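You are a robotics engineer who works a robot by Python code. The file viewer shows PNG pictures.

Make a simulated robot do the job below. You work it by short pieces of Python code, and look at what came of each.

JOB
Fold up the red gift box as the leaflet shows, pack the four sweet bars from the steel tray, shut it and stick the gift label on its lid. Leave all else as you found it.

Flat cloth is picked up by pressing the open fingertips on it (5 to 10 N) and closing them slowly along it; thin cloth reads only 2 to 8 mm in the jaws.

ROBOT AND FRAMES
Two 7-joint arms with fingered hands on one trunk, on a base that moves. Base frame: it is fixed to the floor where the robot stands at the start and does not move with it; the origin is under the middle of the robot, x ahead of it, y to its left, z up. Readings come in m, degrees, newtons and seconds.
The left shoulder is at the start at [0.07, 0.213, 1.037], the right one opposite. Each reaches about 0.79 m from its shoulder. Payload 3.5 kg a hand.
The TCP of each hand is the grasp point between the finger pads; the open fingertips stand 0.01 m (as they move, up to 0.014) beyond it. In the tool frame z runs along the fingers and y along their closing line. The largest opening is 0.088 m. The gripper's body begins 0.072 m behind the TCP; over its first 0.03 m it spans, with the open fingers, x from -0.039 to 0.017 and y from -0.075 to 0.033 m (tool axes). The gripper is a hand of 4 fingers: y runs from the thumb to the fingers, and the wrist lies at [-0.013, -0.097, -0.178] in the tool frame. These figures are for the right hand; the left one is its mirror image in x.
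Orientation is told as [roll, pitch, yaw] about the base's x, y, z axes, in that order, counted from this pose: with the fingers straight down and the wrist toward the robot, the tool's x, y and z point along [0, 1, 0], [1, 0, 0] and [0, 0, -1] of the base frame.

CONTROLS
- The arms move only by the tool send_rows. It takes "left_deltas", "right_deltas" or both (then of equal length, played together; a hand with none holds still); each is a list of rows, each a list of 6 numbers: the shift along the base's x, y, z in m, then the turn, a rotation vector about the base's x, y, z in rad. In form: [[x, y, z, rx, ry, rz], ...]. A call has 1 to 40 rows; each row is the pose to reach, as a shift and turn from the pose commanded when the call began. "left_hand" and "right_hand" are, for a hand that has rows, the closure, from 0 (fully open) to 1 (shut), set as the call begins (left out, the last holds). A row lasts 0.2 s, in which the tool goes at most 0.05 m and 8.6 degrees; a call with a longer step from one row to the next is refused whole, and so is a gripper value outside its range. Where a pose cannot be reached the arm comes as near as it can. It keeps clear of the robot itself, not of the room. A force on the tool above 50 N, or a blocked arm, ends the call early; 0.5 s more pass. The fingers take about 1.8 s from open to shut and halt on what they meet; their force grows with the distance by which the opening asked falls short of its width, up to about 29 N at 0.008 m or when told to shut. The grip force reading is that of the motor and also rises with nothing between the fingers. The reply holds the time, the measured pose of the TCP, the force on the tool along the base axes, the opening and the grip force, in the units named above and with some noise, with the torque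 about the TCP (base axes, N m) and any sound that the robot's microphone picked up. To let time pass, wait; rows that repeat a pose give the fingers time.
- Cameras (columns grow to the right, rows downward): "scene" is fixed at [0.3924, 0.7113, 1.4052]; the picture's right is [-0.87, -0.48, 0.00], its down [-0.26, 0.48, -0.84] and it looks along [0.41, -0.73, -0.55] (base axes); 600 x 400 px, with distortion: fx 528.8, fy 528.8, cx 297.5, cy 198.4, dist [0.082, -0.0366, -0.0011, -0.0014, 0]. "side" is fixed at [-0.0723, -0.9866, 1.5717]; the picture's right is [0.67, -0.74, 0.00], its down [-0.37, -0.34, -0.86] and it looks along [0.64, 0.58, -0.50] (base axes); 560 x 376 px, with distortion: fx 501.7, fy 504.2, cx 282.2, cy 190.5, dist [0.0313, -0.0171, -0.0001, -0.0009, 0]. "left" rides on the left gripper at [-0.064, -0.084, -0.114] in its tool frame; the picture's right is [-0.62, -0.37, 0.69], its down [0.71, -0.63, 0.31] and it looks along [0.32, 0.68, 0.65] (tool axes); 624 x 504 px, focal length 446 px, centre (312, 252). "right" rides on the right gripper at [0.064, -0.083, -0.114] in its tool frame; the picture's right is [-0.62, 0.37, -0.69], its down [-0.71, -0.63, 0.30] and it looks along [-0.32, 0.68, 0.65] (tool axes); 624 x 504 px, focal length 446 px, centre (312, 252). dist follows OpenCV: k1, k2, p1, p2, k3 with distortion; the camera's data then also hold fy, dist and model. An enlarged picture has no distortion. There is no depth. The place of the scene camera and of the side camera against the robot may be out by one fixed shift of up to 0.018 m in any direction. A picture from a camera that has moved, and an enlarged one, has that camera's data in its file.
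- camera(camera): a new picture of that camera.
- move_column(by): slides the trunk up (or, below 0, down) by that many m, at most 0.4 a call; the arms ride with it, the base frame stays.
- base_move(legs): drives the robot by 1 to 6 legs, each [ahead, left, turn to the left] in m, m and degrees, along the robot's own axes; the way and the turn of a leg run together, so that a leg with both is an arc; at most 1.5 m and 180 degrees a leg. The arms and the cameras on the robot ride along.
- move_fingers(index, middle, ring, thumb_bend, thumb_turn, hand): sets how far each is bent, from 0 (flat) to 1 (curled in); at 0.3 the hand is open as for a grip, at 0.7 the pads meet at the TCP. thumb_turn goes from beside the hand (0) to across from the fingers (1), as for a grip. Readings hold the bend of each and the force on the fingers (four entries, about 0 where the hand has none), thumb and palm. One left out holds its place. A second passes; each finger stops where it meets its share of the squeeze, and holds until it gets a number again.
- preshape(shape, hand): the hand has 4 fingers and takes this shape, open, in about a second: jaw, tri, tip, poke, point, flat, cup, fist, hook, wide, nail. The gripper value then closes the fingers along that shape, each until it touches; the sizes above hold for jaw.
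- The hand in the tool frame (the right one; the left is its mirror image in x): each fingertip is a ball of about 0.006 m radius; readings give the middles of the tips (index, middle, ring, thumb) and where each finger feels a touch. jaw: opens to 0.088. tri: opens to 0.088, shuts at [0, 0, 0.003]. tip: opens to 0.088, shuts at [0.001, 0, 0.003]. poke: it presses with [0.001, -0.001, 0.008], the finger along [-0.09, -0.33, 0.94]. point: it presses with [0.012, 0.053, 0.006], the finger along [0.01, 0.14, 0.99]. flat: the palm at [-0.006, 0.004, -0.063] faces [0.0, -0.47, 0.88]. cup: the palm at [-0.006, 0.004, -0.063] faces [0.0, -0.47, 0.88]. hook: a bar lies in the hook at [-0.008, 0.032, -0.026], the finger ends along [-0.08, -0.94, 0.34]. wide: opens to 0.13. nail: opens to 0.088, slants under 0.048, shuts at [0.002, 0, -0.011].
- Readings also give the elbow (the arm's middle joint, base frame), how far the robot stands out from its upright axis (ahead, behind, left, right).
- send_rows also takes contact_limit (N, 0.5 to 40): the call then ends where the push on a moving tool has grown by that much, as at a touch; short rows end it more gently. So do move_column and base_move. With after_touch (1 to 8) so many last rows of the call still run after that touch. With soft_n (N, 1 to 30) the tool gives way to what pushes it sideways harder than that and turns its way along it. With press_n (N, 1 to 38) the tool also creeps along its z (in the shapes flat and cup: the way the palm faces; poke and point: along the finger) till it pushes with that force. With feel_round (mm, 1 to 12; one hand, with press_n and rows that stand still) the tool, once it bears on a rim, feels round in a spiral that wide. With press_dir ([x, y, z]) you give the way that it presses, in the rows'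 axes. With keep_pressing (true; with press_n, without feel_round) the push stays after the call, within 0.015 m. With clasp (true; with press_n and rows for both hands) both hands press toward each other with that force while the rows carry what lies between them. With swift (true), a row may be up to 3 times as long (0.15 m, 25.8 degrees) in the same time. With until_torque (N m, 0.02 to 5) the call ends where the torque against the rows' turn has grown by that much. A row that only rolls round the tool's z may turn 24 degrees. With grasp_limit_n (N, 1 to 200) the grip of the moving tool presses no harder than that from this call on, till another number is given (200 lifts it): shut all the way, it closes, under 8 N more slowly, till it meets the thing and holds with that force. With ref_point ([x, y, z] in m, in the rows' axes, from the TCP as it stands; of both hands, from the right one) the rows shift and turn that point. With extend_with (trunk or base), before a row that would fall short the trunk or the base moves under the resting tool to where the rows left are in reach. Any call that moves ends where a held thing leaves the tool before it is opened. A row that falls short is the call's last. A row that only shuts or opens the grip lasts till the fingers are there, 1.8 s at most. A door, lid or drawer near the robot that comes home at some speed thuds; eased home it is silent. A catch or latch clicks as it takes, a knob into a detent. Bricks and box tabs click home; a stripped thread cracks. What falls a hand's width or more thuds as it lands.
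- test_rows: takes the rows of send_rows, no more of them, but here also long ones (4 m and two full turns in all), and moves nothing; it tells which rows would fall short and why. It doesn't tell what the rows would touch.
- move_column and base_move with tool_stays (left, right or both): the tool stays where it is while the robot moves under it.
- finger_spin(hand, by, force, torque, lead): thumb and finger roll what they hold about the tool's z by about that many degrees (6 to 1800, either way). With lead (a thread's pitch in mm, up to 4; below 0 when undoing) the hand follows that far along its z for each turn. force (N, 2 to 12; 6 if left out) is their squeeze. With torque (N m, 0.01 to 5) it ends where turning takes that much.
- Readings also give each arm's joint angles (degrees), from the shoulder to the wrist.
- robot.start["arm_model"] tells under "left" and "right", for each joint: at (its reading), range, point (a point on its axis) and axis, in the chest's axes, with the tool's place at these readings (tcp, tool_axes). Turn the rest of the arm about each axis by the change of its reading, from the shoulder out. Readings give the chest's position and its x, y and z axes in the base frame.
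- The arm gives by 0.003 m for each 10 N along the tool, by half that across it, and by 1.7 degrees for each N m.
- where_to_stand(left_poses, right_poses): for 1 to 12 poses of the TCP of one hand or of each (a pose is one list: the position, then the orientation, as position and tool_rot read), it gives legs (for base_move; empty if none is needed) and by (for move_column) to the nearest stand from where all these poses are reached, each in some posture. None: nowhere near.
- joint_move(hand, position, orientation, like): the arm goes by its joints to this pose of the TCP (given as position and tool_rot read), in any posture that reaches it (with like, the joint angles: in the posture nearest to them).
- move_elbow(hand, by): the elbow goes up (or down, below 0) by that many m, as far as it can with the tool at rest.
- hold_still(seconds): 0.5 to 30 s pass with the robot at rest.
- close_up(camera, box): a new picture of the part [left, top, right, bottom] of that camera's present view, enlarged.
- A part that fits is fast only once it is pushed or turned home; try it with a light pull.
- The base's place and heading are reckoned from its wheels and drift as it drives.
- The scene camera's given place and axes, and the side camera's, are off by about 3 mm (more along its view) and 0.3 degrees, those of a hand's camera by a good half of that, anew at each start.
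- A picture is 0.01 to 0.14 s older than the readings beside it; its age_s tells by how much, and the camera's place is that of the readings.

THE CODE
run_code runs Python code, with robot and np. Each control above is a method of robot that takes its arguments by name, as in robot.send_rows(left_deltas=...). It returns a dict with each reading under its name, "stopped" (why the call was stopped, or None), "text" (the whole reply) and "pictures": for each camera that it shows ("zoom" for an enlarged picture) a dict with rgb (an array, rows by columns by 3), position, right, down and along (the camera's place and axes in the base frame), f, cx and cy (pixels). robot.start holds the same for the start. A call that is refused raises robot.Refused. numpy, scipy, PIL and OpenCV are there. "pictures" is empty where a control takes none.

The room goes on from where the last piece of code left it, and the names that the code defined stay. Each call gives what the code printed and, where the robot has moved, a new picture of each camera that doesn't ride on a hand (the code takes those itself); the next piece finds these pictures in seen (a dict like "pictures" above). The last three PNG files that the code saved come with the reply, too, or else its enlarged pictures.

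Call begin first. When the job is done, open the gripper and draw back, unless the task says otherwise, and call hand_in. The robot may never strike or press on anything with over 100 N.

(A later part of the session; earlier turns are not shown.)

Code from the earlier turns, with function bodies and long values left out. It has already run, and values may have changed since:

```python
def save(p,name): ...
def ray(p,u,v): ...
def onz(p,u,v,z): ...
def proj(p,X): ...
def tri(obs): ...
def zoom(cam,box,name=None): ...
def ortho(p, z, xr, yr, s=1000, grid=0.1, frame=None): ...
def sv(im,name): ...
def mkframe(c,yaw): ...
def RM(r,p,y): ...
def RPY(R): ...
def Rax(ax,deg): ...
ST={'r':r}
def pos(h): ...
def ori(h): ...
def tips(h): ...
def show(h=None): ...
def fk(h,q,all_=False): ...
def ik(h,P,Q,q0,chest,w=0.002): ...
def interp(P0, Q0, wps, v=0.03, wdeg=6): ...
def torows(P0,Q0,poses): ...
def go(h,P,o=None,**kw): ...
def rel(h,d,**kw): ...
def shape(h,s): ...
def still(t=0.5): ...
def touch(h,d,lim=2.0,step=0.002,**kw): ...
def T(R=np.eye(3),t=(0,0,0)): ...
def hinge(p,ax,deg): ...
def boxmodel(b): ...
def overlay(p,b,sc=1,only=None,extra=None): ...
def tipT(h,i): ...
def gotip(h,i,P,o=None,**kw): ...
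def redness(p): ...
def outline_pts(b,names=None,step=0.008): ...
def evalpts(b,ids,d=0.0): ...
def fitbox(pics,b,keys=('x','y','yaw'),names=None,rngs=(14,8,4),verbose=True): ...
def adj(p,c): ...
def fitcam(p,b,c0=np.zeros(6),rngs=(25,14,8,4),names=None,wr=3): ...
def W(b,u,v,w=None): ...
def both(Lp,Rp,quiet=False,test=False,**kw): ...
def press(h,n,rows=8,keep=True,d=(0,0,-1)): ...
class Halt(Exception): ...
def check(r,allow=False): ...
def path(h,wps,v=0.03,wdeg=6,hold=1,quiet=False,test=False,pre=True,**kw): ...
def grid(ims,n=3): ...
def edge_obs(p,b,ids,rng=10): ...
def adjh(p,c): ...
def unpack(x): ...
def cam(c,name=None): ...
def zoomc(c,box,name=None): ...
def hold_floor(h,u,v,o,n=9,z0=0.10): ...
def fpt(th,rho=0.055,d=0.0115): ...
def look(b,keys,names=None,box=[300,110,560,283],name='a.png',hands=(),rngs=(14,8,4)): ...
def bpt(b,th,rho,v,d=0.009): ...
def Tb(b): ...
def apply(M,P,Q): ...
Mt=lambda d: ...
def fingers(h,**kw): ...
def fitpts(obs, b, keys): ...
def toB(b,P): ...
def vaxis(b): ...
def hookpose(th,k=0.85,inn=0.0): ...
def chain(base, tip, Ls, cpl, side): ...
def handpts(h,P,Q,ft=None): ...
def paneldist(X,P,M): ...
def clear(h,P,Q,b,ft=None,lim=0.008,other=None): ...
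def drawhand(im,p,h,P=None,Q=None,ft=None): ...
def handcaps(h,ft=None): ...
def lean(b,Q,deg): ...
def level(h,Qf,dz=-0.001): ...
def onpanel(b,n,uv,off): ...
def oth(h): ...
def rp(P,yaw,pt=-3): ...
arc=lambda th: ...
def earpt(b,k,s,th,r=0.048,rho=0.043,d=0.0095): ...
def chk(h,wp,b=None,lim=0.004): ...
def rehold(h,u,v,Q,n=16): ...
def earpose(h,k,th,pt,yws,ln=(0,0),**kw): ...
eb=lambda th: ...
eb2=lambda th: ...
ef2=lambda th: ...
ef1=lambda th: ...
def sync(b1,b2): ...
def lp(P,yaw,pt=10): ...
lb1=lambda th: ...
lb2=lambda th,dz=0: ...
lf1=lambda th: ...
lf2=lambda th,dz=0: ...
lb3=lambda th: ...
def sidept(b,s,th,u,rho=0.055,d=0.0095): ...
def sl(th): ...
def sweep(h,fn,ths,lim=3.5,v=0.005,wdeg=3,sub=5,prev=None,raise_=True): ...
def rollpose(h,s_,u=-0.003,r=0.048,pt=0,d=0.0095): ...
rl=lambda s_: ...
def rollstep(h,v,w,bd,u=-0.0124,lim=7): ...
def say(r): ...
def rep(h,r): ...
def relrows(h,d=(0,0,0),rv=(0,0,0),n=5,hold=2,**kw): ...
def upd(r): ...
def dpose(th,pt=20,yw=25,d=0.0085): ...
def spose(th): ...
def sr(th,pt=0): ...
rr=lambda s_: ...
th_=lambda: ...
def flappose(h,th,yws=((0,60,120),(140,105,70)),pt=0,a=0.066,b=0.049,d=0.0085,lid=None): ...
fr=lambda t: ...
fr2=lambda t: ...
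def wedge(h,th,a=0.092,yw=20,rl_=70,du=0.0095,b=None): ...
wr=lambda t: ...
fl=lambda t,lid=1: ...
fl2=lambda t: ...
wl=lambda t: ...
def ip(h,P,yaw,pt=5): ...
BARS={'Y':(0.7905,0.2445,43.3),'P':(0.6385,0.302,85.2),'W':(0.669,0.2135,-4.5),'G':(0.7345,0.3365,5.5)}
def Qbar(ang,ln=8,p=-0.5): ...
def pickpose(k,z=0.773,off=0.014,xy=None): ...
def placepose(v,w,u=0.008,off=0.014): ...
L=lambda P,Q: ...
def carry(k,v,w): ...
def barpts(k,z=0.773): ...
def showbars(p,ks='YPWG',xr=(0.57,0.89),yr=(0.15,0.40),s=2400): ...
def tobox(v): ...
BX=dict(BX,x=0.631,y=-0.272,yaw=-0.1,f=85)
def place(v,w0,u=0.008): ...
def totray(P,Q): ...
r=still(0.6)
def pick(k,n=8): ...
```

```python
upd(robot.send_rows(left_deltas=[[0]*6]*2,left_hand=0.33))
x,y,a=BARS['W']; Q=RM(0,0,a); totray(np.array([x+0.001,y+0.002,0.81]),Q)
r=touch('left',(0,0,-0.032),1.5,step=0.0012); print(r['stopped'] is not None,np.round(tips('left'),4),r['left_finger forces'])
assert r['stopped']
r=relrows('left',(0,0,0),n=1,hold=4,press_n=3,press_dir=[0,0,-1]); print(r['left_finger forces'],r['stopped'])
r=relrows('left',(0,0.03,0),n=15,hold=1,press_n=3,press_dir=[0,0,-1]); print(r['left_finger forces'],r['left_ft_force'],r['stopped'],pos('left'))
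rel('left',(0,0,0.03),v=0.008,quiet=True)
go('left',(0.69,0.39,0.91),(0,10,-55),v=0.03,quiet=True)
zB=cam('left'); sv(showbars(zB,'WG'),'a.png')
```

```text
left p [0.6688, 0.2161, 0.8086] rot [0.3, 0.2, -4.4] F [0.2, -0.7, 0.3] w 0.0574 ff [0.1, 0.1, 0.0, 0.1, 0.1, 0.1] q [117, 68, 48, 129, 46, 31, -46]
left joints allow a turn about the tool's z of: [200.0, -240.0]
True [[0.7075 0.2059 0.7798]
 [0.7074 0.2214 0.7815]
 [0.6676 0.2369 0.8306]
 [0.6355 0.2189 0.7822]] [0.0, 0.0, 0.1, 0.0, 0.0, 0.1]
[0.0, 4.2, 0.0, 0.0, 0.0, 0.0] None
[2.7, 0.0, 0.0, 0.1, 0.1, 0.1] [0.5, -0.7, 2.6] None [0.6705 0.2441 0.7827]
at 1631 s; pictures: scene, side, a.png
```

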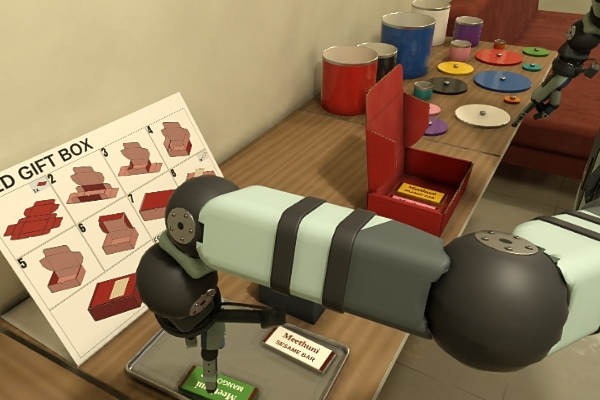

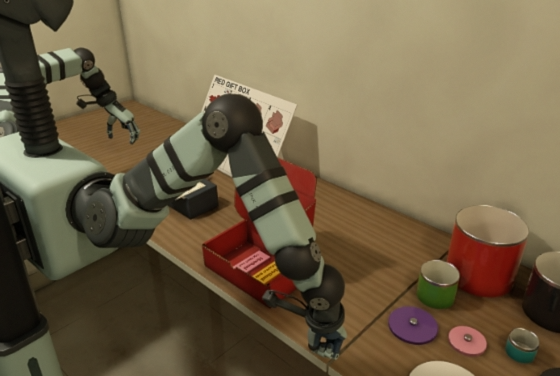

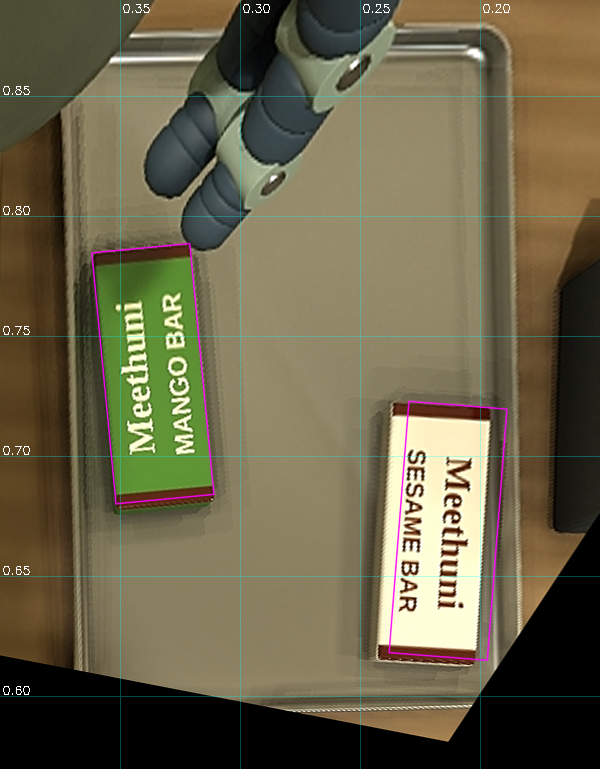

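```python
BARS['W']=(0.6688,0.220,-3.5)
upd(robot.send_rows(left_deltas=[[0]*6]*4,left_hand=0.33))
def Qbar(ang,ln=8,p=-0.5): return Rax((0,0,1),ang)@Rax((0,-1,0),ln)@RM(0,p,-90)
Q=Qbar(-3.5,3,0.0); tm=(tipT('left',0)+tipT('left',1))/2
F=np.array([0.657,0.1925,0.79]); P=F-Q@tm
N,X,Rr=handpts('left',P-[0,0,0.02],Q); i=np.argmin(X[:,1]-Rr); print(N[i],X[i],Rr[i],'thumb',P+Q@tipT('left',3))
go('left',P+[0,0.02,0.10],Q,v=0.025,quiet=True)
r=go('left',P+[0,0,0.015],Q,v=0.012,contact_limit=2.5)
pl=cam('left','b.png'); sv(showbars(pl,'W',xr=(0.58,0.78),yr=(0.13,0.30),s=3000),'a.png'); print(tips('left'))
```

```text
middle [0.6624 0.1753 0.7987] 0.0075 thumb [0.6613 0.2631 0.791 ]
left p [0.6566, 0.2292, 0.8095] rot [3.0, 0.0, -93.2] F [0.2, -0.2, -0.7] w 0.057 ff [0.0, 0.0, 0.0, 0.0, 0.1, 0.0] q [113, 64, 49, 99, 45, -36, -142]
left joints allow a turn about the tool's z of: [100.0, -100.0]
[[0.6479 0.195  0.806 ]
 [0.662  0.1944 0.8067]
 [0.6751 0.234  0.8568]
 [0.6588 0.2653 0.8074]]
at 1637 s; pictures: scene, side, b.png, a.png
```

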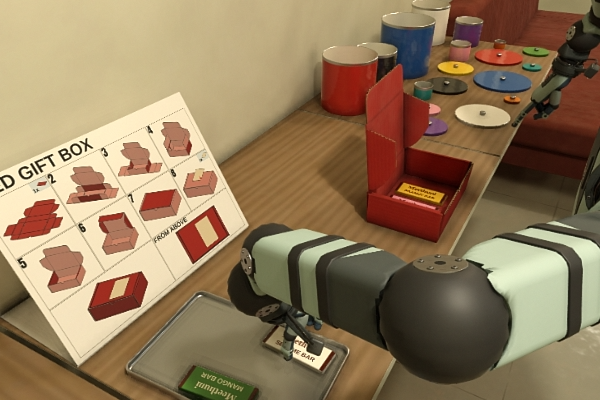

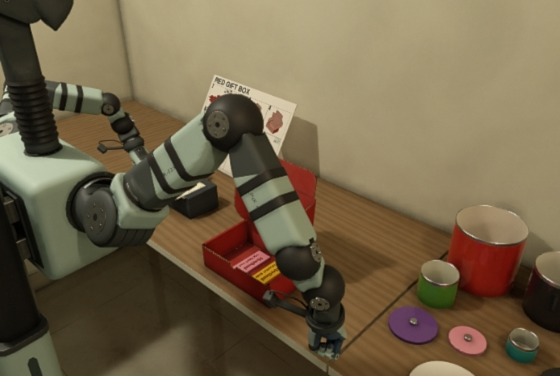

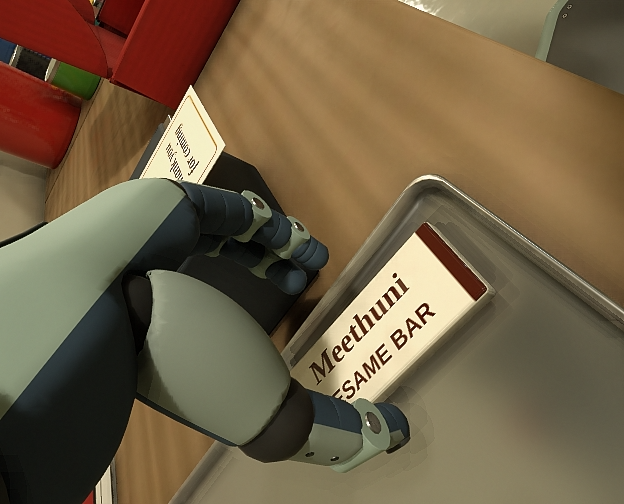

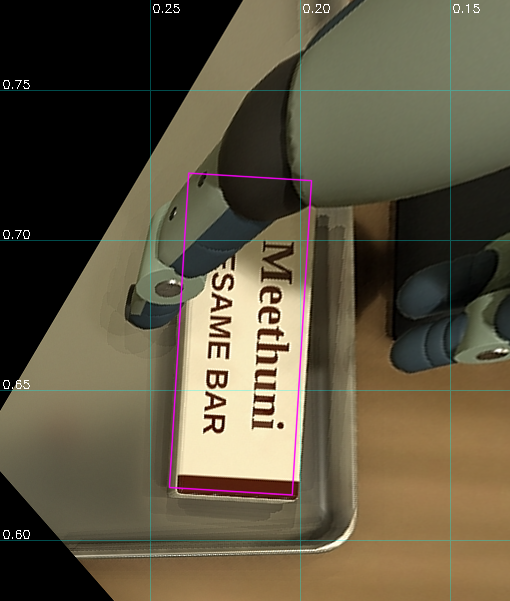

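```python
go('left',P+[-0.002,0,0.0],Q,v=0.006,contact_limit=2,quiet=True)
r=touch('left',(0,0,-0.022),1.5,step=0.001); print(r['stopped'] is not None,np.round(tips('left'),4),r['left_finger forces'],r['left_ft_force'],r.get('left_touch'))
cam('left','a.png')
if tips('left')[0,2]<0.7785:
    r=relrows('left',(0,0.024,0),n=16,hold=1,press_n=1.2,press_dir=[0,0,-1]); print(np.round(tips('left'),4),r['left_finger forces'],r['left_ft_force'],r['stopped'])
pl=cam('left','b.png'); sv(showbars(pl,'W',xr=(0.58,0.78),yr=(0.13,0.30),s=3000),'c.png')
```

```text
True [[0.6468 0.1909 0.771 ]
 [0.6628 0.191  0.772 ]
 [0.6763 0.2305 0.8221]
 [0.6602 0.2619 0.7726]] [0.1, 0.7, 0.1, 0.0, 0.0, 0.0] [-0.8, 0.0, -0.6] [None, [0.0071, 0.0431, 0.0032], None, None]
[[0.6475 0.2156 0.7697]
 [0.6642 0.2132 0.7703]
 [0.677  0.2552 0.8208]
 [0.6609 0.2866 0.7713]] [0.4, 0.0, 0.2, 0.0, 0.1, 0.0] [-0.3, 0.3, 0.0] None
at 1647 s; pictures: scene, side, a.png, b.png, c.png
```

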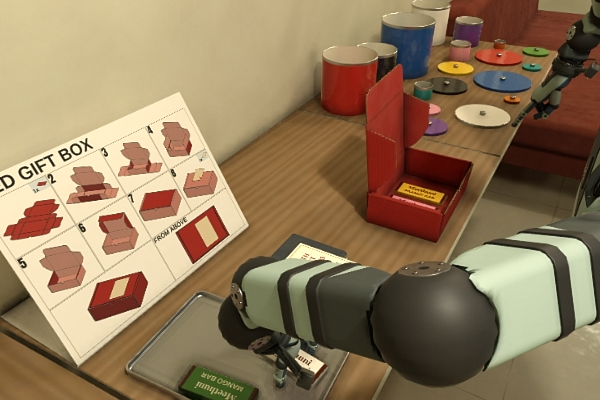

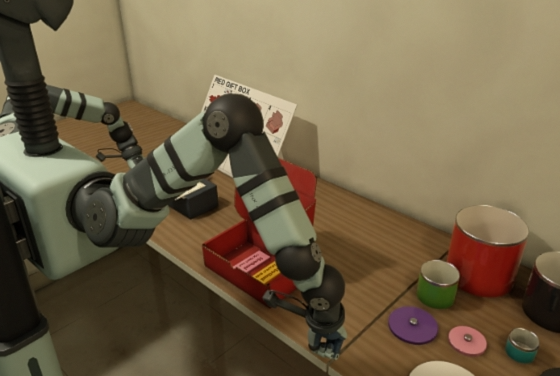

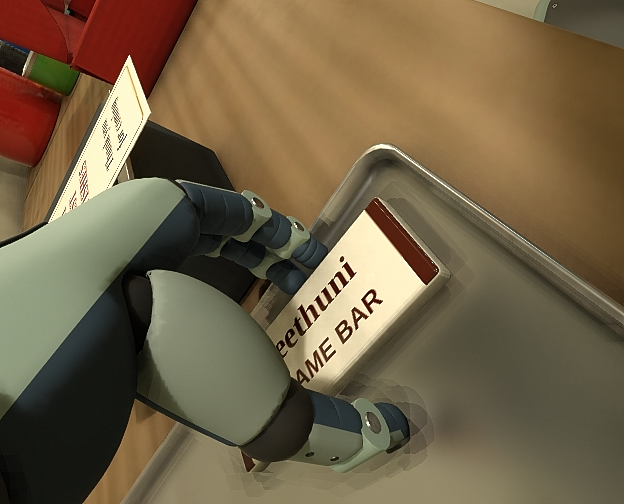

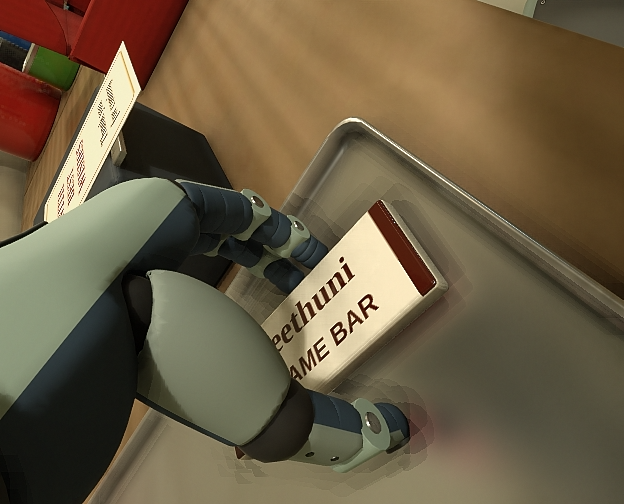

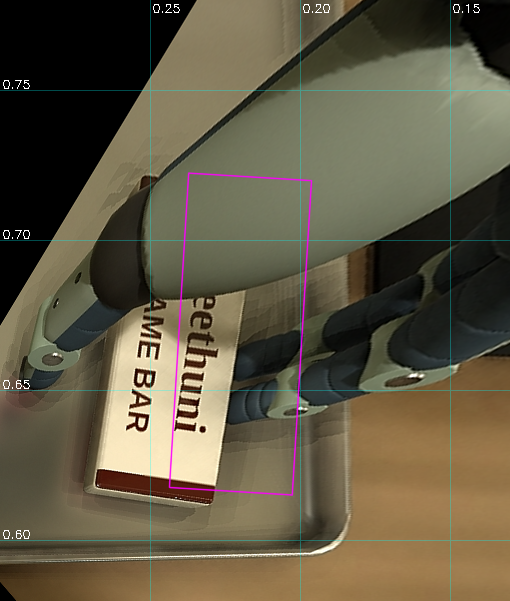

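```python
def gripdown(n=8):
    r=relrows('left',(0,0,0),n=1,hold=3,press_n=2.5,press_dir=[0,0,-1])
    r=upd(robot.send_rows(left_deltas=[[0]*6]*10,left_hand=1.0,grasp_limit_n=n,press_n=2.5,press_dir=[0,0,-1])); print('grip',r['left_gripper_width'],r['left_finger forces'],np.round(tips('left')[:,2],4),r['left_ft_force'],r['stopped'])
    r=rel('left',(0,0,0.03),v=0.006,quiet=True); r=still(2.0); print(r['left_mean force'],r['left_gripper_width'],r['left_finger forces'],r['left_touch']); cam('left','c.png')
relrows('left',(0.001,-0.005,0.001),(0,0,-3),n=4,hold=1)
gripdown()
```

```text
grip 0.0365 [5.2, 3.9, 0.0, 0.1, 8.1, 0.0] [0.7703 0.771  0.8287 0.7705] [0.1, -0.7, 1.6] None
[-0.06, 0.04, -0.66] 0.0363 [4.0, 3.8, 0.0, 0.1, 7.7, 0.0] [[-0.0067, 0.0195, 0.0026], [0.0071, 0.0197, 0.004], None, [-0.0006, -0.0225, 0.0031]]
at 1656 s; pictures: scene, side, c.png
```

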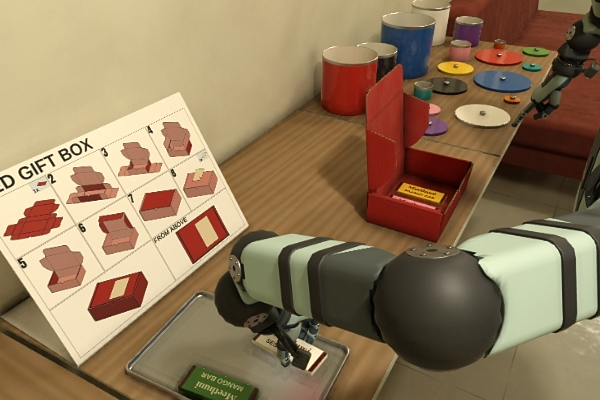

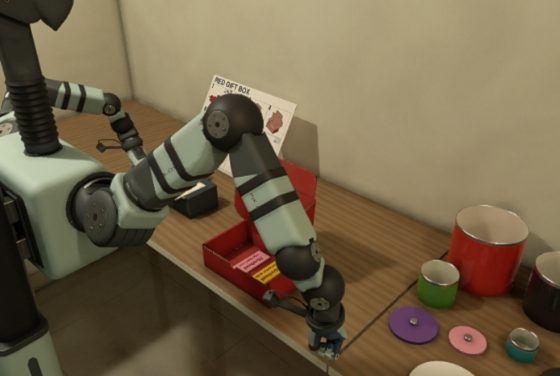

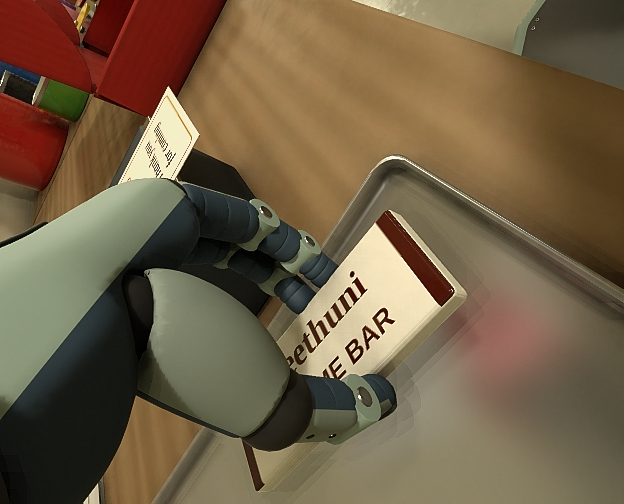

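```python
def tobox(v,ln):
    P=pos('left'); Qp=Qbar(BX['yaw'],ln,0)
    wp=[(np.r_[P[:2],0.90],None),(np.array([0.60,0.15,0.91]),Qbar(3,ln,0)),(W(BX,-0.055,0.14,0.125),Qp),(W(BX,-0.055,v,0.11),Qp)]
    r=path('left',wp,v=0.02,wdeg=4); assert not r['stopped']; return r
def place(v,w0,ln,off,u=0.008):
    Qp=Qbar(BX['yaw'],ln,0)
    wp=[(W(BX,-0.015,v,0.095),Qp),(W(BX,u-off-0.002,v,0.07),Qp),(W(BX,u-off,v,w0+0.012),Qp)]
    print([' '.join(s for s in clear('left',P,Q,BX,lim=0.012).split() if not any(k in s for k in('floor','table'))) for P,Q in wp])
    r=path('left',wp,v=0.012,quiet=True,contact_limit=2.5); assert not r['stopped']
    r=touch('left',(0,0,-0.02),1.8,step=0.001); print('touch',r['stopped'] is not None,toB(BX,pos('left')),r['left_ft_force'])
    if not r['stopped'] or toB(BX,pos('left'))[2]>w0+0.005: cam('left','a.png'); raise Halt('no touch / too high')
    cam('left','a.png')
    r=upd(robot.send_rows(left_deltas=[[0]*6]*6,left_hand=0.42)); print(r['left_gripper_width'],r['left_finger forces'])
    r=path('left',[(pos('left')+[0,0,0.02],None),(W(BX,-0.015,v,0.075),None),(W(BX,-0.055,v,0.115),None)],v=0.012,quiet=True,contact_limit=2.5)
    cam('left','b.png')
tobox(-0.035,3); print(ST['r']['left_gripper_width'],ST['r']['left_elbow'])
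place(-0.035,0.0255,3,0.011)
```

```text
left p [0.578, -0.3073, 0.8694] rot [3.4, 0.0, -89.8] F [-0.2, -0.5, -0.3] w 0.0364 ff [3.5, 3.8, 0.0, 0.0, 7.4, 0.0] q [109, -16, 73, 86, 34, -6, -70]
left joints allow a turn about the tool's z of: [30.0, -30.0]
0.0364 [0.5599, 0.0507, 1.1674]
['', '', '']
touch True [-0.0039 -0.0347  0.0218] [0.9, 0.1, 0.1]
0.0511 [0.1, 0.0, 0.0, 0.1, 0.0, 0.0]
at 1680 s; pictures: scene, side, a.png, b.png
```

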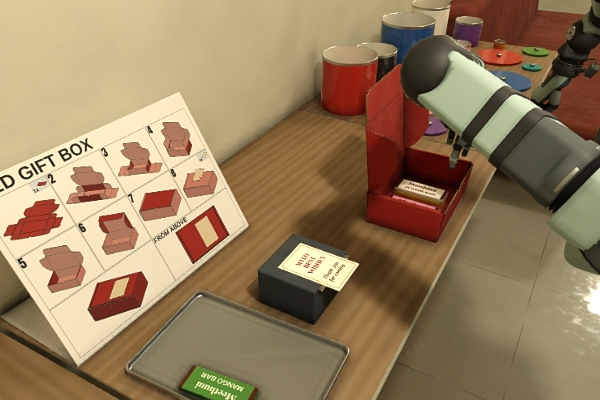

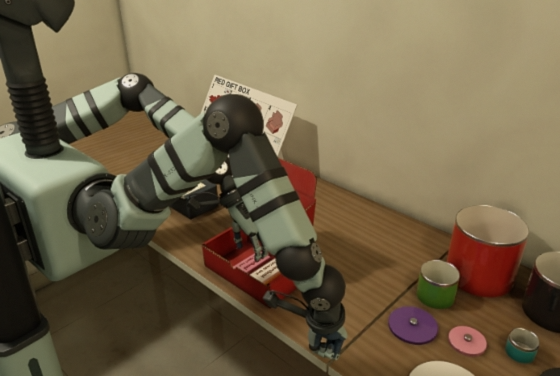

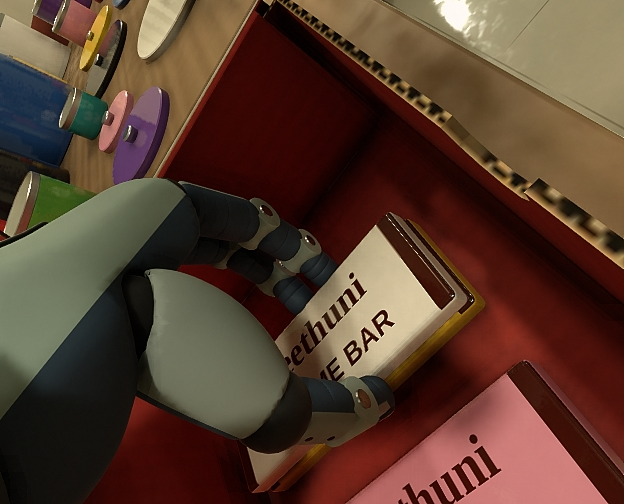

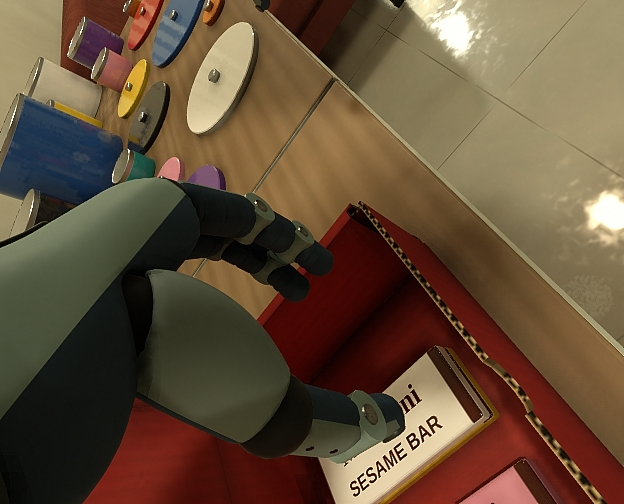

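```python
upd(robot.send_rows(left_deltas=[[0]*6]*4,left_hand=0.33))
Q=Qbar(5.5,5,0.0); F=np.array([0.7285,0.3655,0.79]); P=F-Q@tipT('left',3)
totray(P+[0,0,0.02],Q)
pl=cam('left','b.png'); sv(showbars(pl,'G',xr=(0.64,0.82),yr=(0.25,0.42),s=3000),'a.png'); print(tips('left'))
```

```text
left p [0.7341, 0.3284, 0.8131] rot [4.9, 0.1, -84.4] F [-0.6, 0.4, 0.7] w 0.0574 ff [0.1, 0.0, 0.1, 0.1, 0.1, 0.1] q [110, 56, 42, 68, 39, -53, -147]
left joints allow a turn about the tool's z of: [130.0, -340.0]
[[0.7302 0.2924 0.8089]
 [0.7459 0.2945 0.8108]
 [0.7505 0.3366 0.8619]
 [0.7312 0.3643 0.8103]]
at 1688 s; pictures: scene, side, b.png, a.png
```

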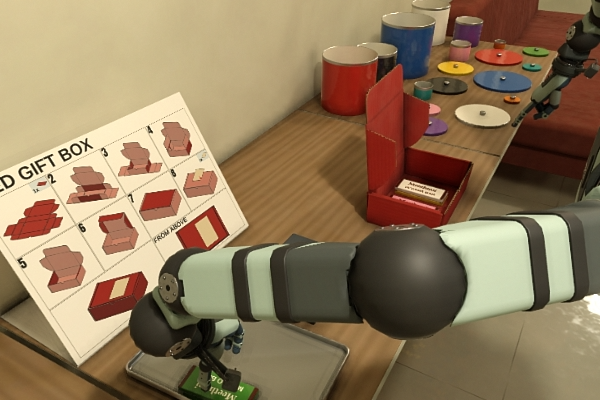

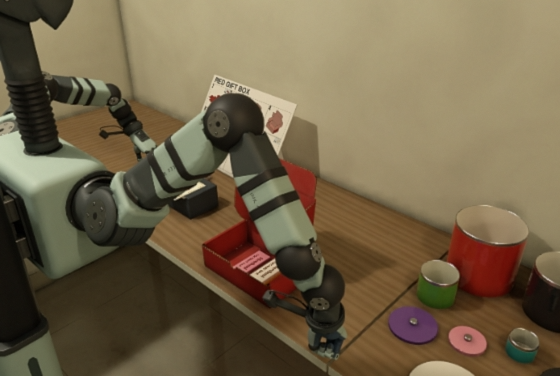

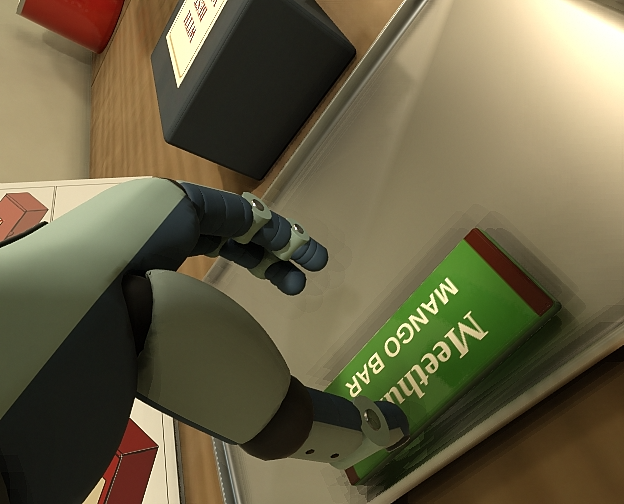

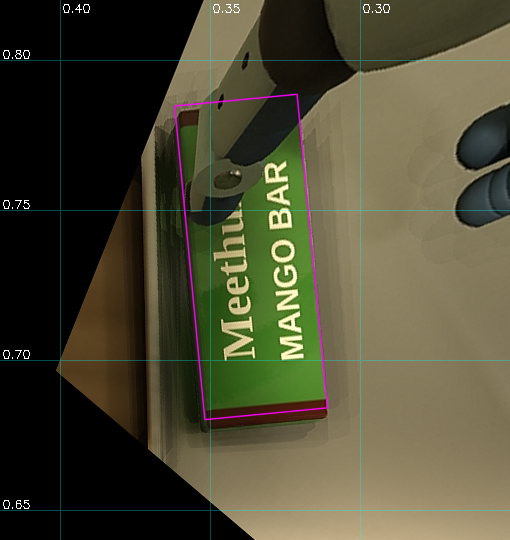

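```python
go('left',P+[0,-0.001,0.0],Q,v=0.006,contact_limit=2,quiet=True)
r=touch('left',(0,0,-0.022),1.5,step=0.001); print(r['stopped'] is not None,np.round(tips('left'),4),r['left_finger forces'],r['left_ft_force'],r.get('left_touch'))
if tips('left')[3,2]<0.7785:
    r=relrows('left',(0.002,-0.024,0),n=16,hold=1,press_n=1.2,press_dir=[0,0,-1]); print(np.round(tips('left'),4),r['left_finger forces'],r['left_ft_force'],r['stopped'])
pl=cam('left','b.png'); sv(showbars(pl,'G',xr=(0.64,0.82),yr=(0.25,0.42),s=3000),'c.png')
```

```text
True [[0.7245 0.2932 0.7774]
 [0.7401 0.2953 0.7793]
 [0.7448 0.3372 0.8306]
 [0.7251 0.3649 0.7796]] [0.0, 0.0, 0.0, 0.1, 0.0, 0.0] [0.0, 1.4, -0.8] None
at 1692 s; pictures: scene, side, b.png, c.png
```

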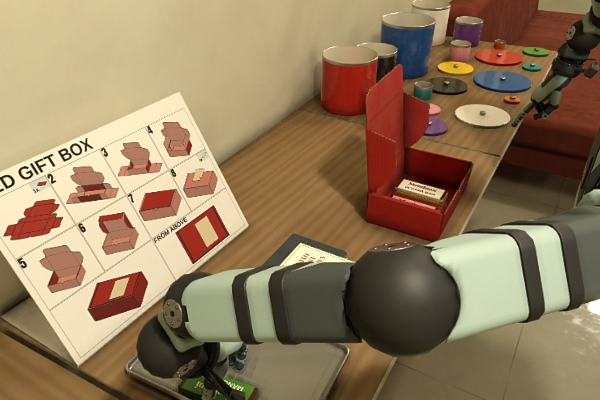

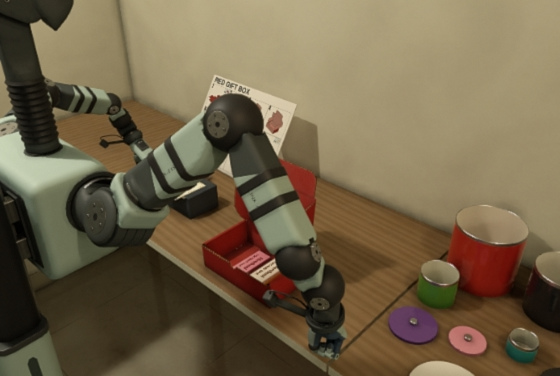

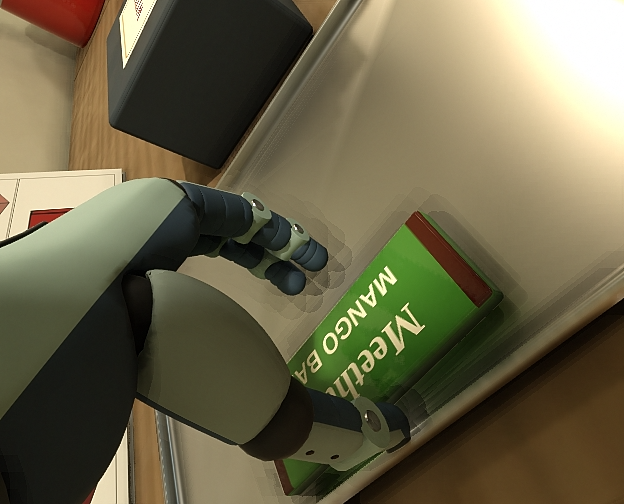

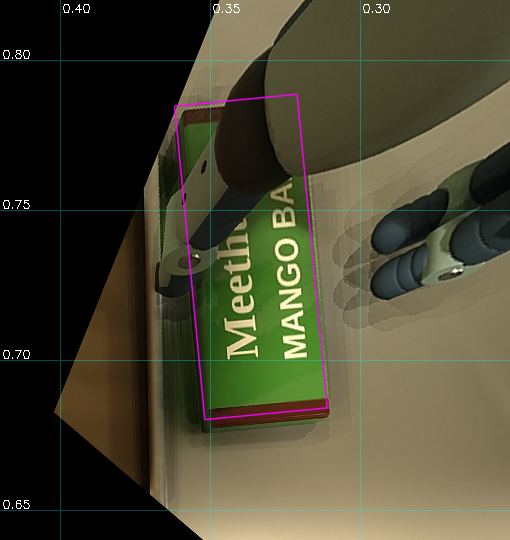

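```python
r=touch('left',(0,-0.001,-0.011),2.2,step=0.001); print(r['stopped'] is not None,np.round(tips('left'),4),r['left_finger forces'],r['left_ft_force'],r.get('left_touch'))
if tips('left')[3,2]<0.778:
    r=relrows('left',(0.002,-0.024,0),n=16,hold=1,press_n=1.2,press_dir=[0,0,-1]); print(np.round(tips('left'),4),r['left_finger forces'],r['left_ft_force'],r['stopped'])
pl=cam('left','b.png'); sv(showbars(pl,'G',xr=(0.64,0.82),yr=(0.25,0.42),s=3000),'c.png')
```

```text
True [[0.7247 0.2929 0.7774]
 [0.7403 0.295  0.7793]
 [0.745  0.3369 0.8306]
 [0.7253 0.3646 0.7796]] [0.1, 0.0, 0.0, 0.0, 0.0, 0.0] [0.6, -0.2, 0.3] None
at 1693 s; pictures: scene, side, b.png, c.png
```

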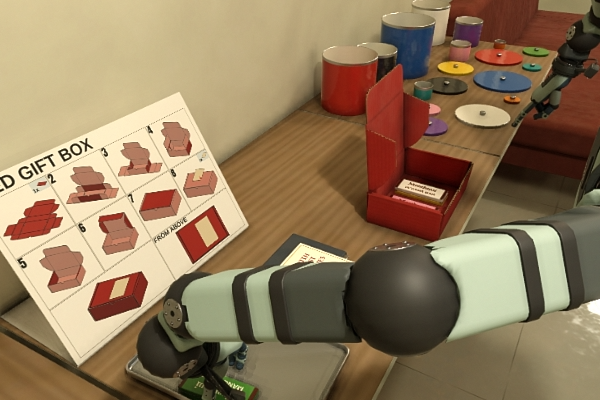

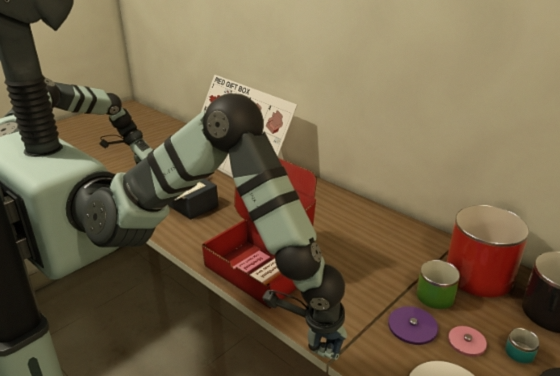

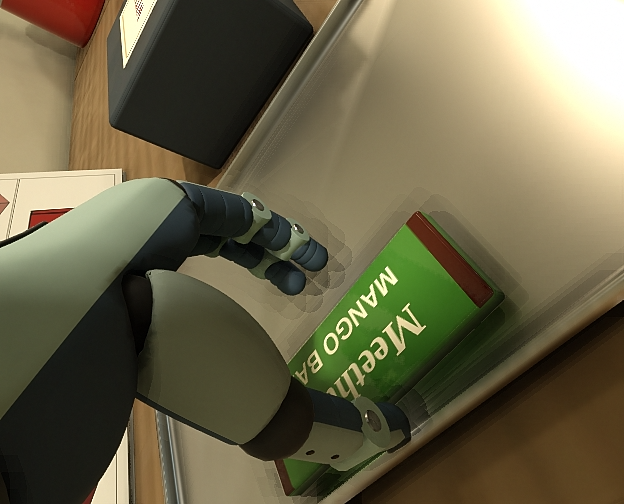

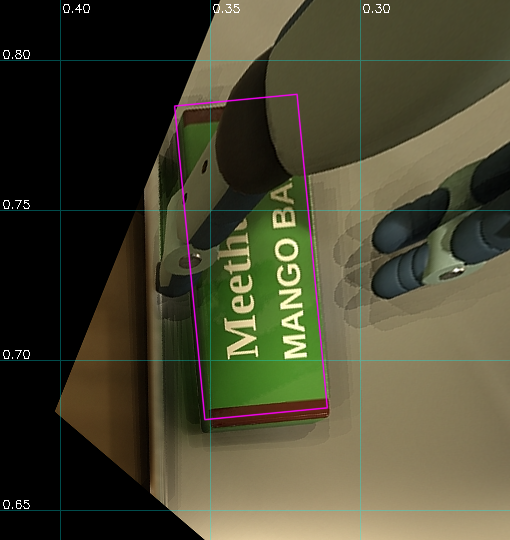

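```python
r=relrows('left',(0,-0.004,0),n=8,hold=5,press_n=1.8,press_dir=[0,0,-1]); print(np.round(tips('left')[[0,3]],4),r['left_finger forces'],r['left_ft_force'],r['stopped'],r.get('left_touch'))
if tips('left')[3,2]<0.777:
    r=relrows('left',(0.002,-0.02,0),n=14,hold=1,press_n=1.2,press_dir=[0,0,-1]); print(np.round(tips('left'),4),r['left_finger forces'],r['left_ft_force'],r['stopped'])
pl=cam('left','b.png'); sv(showbars(pl,'G',xr=(0.64,0.82),yr=(0.25,0.42),s=3000),'c.png')
```

```text
[[0.7271 0.29   0.7717]
 [0.7277 0.3616 0.7738]] [0.1, 0.0, 0.0, 0.1, 0.0, 0.0] [-0.2, 0.1, -0.6] None None
[[0.7276 0.2703 0.7711]
 [0.7436 0.2715 0.7721]
 [0.7483 0.3135 0.8232]
 [0.7286 0.341  0.7723]] [0.0, 0.1, 0.0, 0.1, 0.1, 0.1] [-0.2, 0.4, -0.2] None
at 1699 s; pictures: scene, side, b.png, c.png
```

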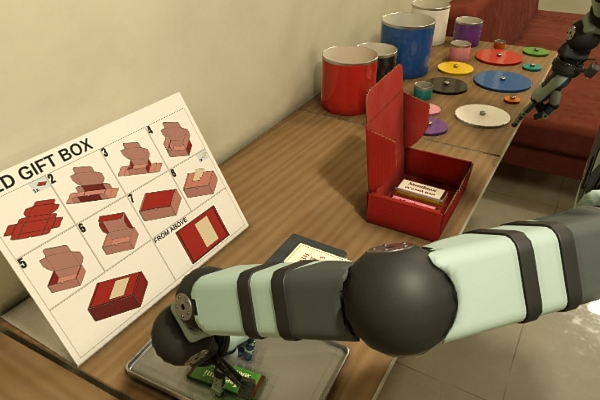

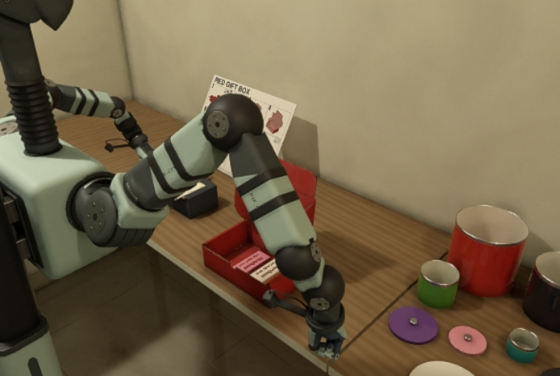

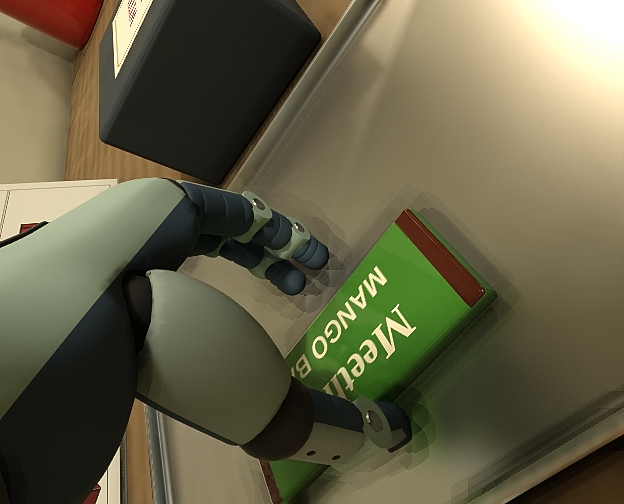

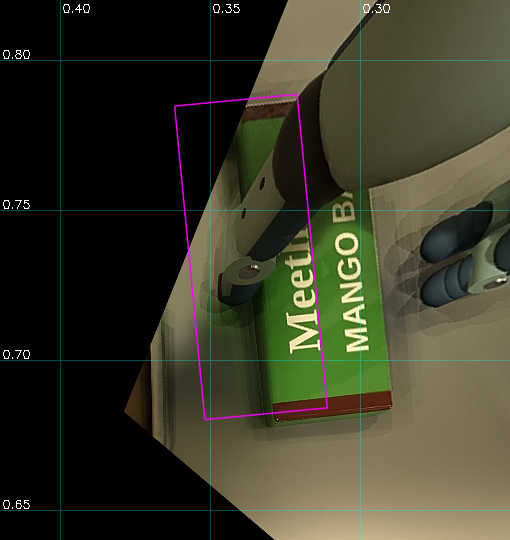

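```python
relrows('left',(0,0.006,0.002),n=3,hold=1)
go('left',np.array([0.7186,0.313,pos('left')[2]]),Qbar(5.5,5,-0.5),v=0.004,quiet=True)
gripdown()
```

```text
grip 0.0378 [5.0, 4.2, 0.1, 0.0, 8.7, 0.0] [0.7714 0.7722 0.829  0.7715] [0.3, 0.1, 1.7] None
[0.28, -0.07, -0.45] 0.0378 [3.6, 4.2, 0.0, 0.0, 7.8, 0.0] [[-0.0085, 0.0192, 0.0029], [0.0064, 0.0187, 0.0025], None, [0.0001, -0.0234, 0.0017]]
at 1708 s; pictures: scene, side, c.png
```

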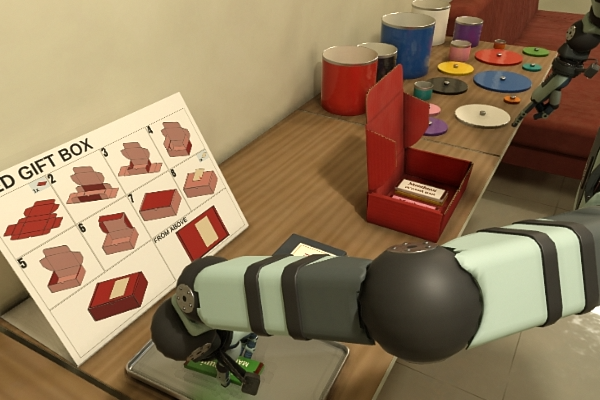

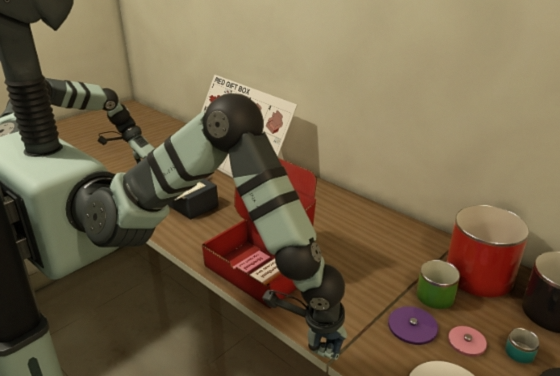

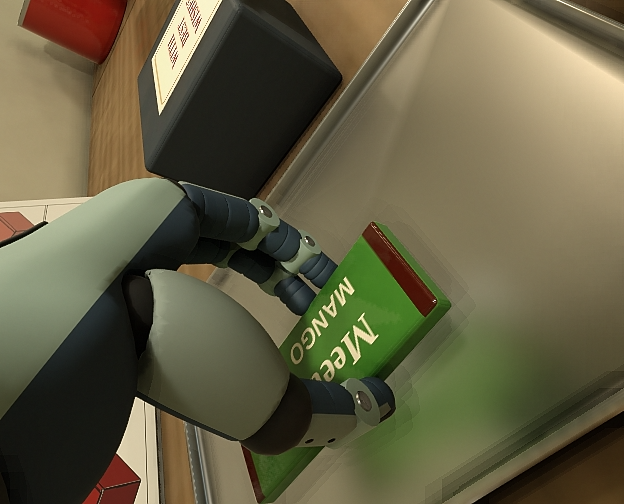

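```python
tobox(0.035,6); print(ST['r']['left_gripper_width'],ST['r']['left_elbow'])
assert ST['r']['left_gripper_width']>0.035
place(0.035,0.0245,6,0.016,u=0.0075)
pl=cam('left'); o=ortho(pl,0.785,(0.54,0.73),(-0.40,-0.14),s=2500,grid=0.05); sv(o,'c.png')
```

```text
left p [0.577, -0.236, 0.8699] rot [6.2, 0.2, -90.4] F [0.6, -1.3, -0.8] w 0.0377 ff [3.5, 4.2, 0.1, 0.0, 7.7, 0.1] q [112, -3, 71, 104, 32, 1, -71]
left joints allow a turn about the tool's z of: [60.0, -50.0]
0.0377 [0.5736, 0.1156, 1.1871]
['', '', 'flange-dL:8']
touch True [-0.0088  0.0326  0.0234] [0.8, -0.4, 0.4]
0.0505 [0.1, 0.1, 0.0, 0.0, 0.1, 0.1]
at 1732 s; pictures: scene, side, a.png, b.png, c.png
```

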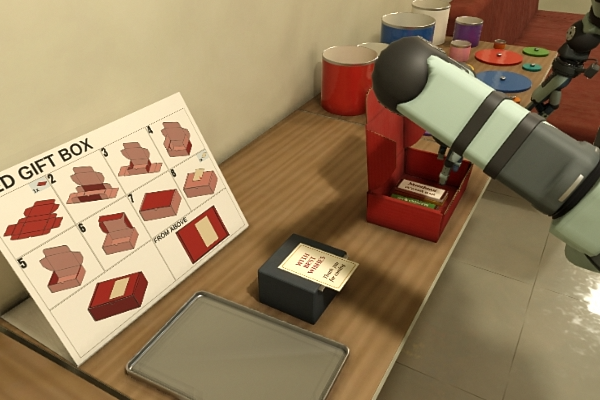

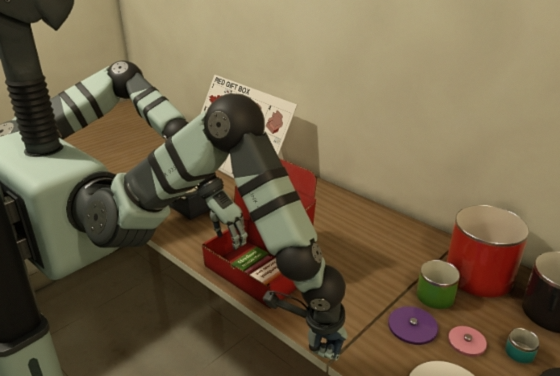

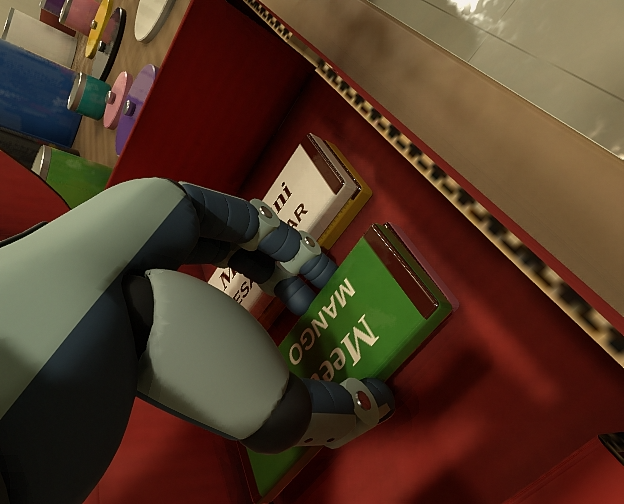

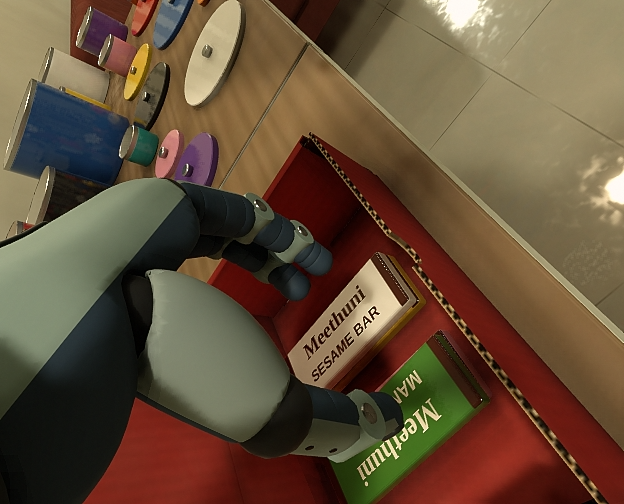

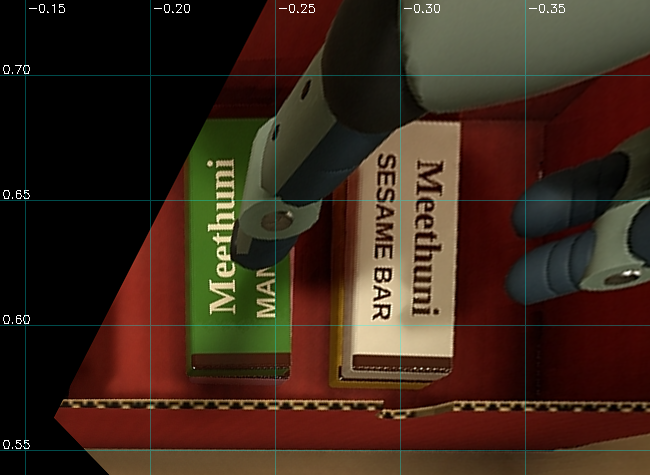

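```python
go('left',W(BX,-0.06,0.10,0.135),Qbar(10,6,0),v=0.02,quiet=True)
r=upd(robot.base_move(legs=[[-0.125,0,0.3],[0,-0.21,0]])); print(r['stopped'],r['robot x, y, heading'])
r=upd(robot.move_column(by=0.04)); print(r['chest position']); show()
for h in('left','right'):
    shape(h,'jaw'); upd(robot.send_rows(**{h+'_deltas':[[0]*6]*2,h+'_hand':0}))
fingers('left',index=0,middle=0,ring=0,thumb_bend=0.9,thumb_turn=1); fingers('right',index=0.2,middle=0.2,ring=0.2,thumb_bend=0.2,thumb_turn=0.0); still(2.0)
print(ST['r']['left_fingertips'],ST['r']['right_fingertips'])
for n,a,b,r_ in handcaps('left'):
    if n in('middle','index','ring'): print(n,np.round(a,3),np.round(b,3),r_)
pl=cam('left'); pr=cam('right'); z=zoomc('scene',[340,55,520,255]); sv(overlay(z,BX),'a.png'); sv(np.hstack([overlay(p,BX) for p in (pl,pr)]),'b.png')
```

```text
None [0.1069, -0.2651, 0.3]
[0.1083, -0.2669, 1.1267]
left p [0.4502, -0.3804, 0.9356] rot [6.0, 0.3, -79.7] F [0.3, 0.0, 0.9] w 0.0505 ff [0.0, 0.0, 0.0, 0.0, 0.0, 0.1] q [118, 7, 72, 120, 36, 8, -58]
right p [0.308, -0.8278, 0.8989] rot [0.2, 25.0, 10.7] F [-0.1, -0.6, -0.7] w 0.0363 ff [0.0, 0.0, 0.1, 0.0, 0.1, 0.0] q [152, 34, -75, 109, -35, -27, -70]
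[[-0.0071, 0.0516, 0.002], [0.0089, 0.0868, -0.0149], [0.0276, 0.0818, -0.0192], [-0.012, 0.0078, -0.0048]] [[0.0075, 0.0612, -0.0032], [-0.0091, 0.0633, 0.0008], [-0.0241, 0.062, -0.006], [0.0906, -0.0321, -0.0713]]
index [-0.008  0.024 -0.052] [-0.008  0.048 -0.029] 0.0075
index [-0.008  0.048 -0.029] [-0.007  0.053 -0.012] 0.0072
middle [ 0.009  0.027 -0.053] [ 0.009  0.061 -0.038] 0.0075
middle [ 0.009  0.061 -0.038] [ 0.009  0.077 -0.026] 0.0072
ring [ 0.025  0.023 -0.053] [ 0.026  0.053 -0.038] 0.0075
ring [ 0.026  0.053 -0.038] [ 0.027  0.07  -0.028] 0.0072
at 1745 s; pictures: scene, side, a.png, b.png
```

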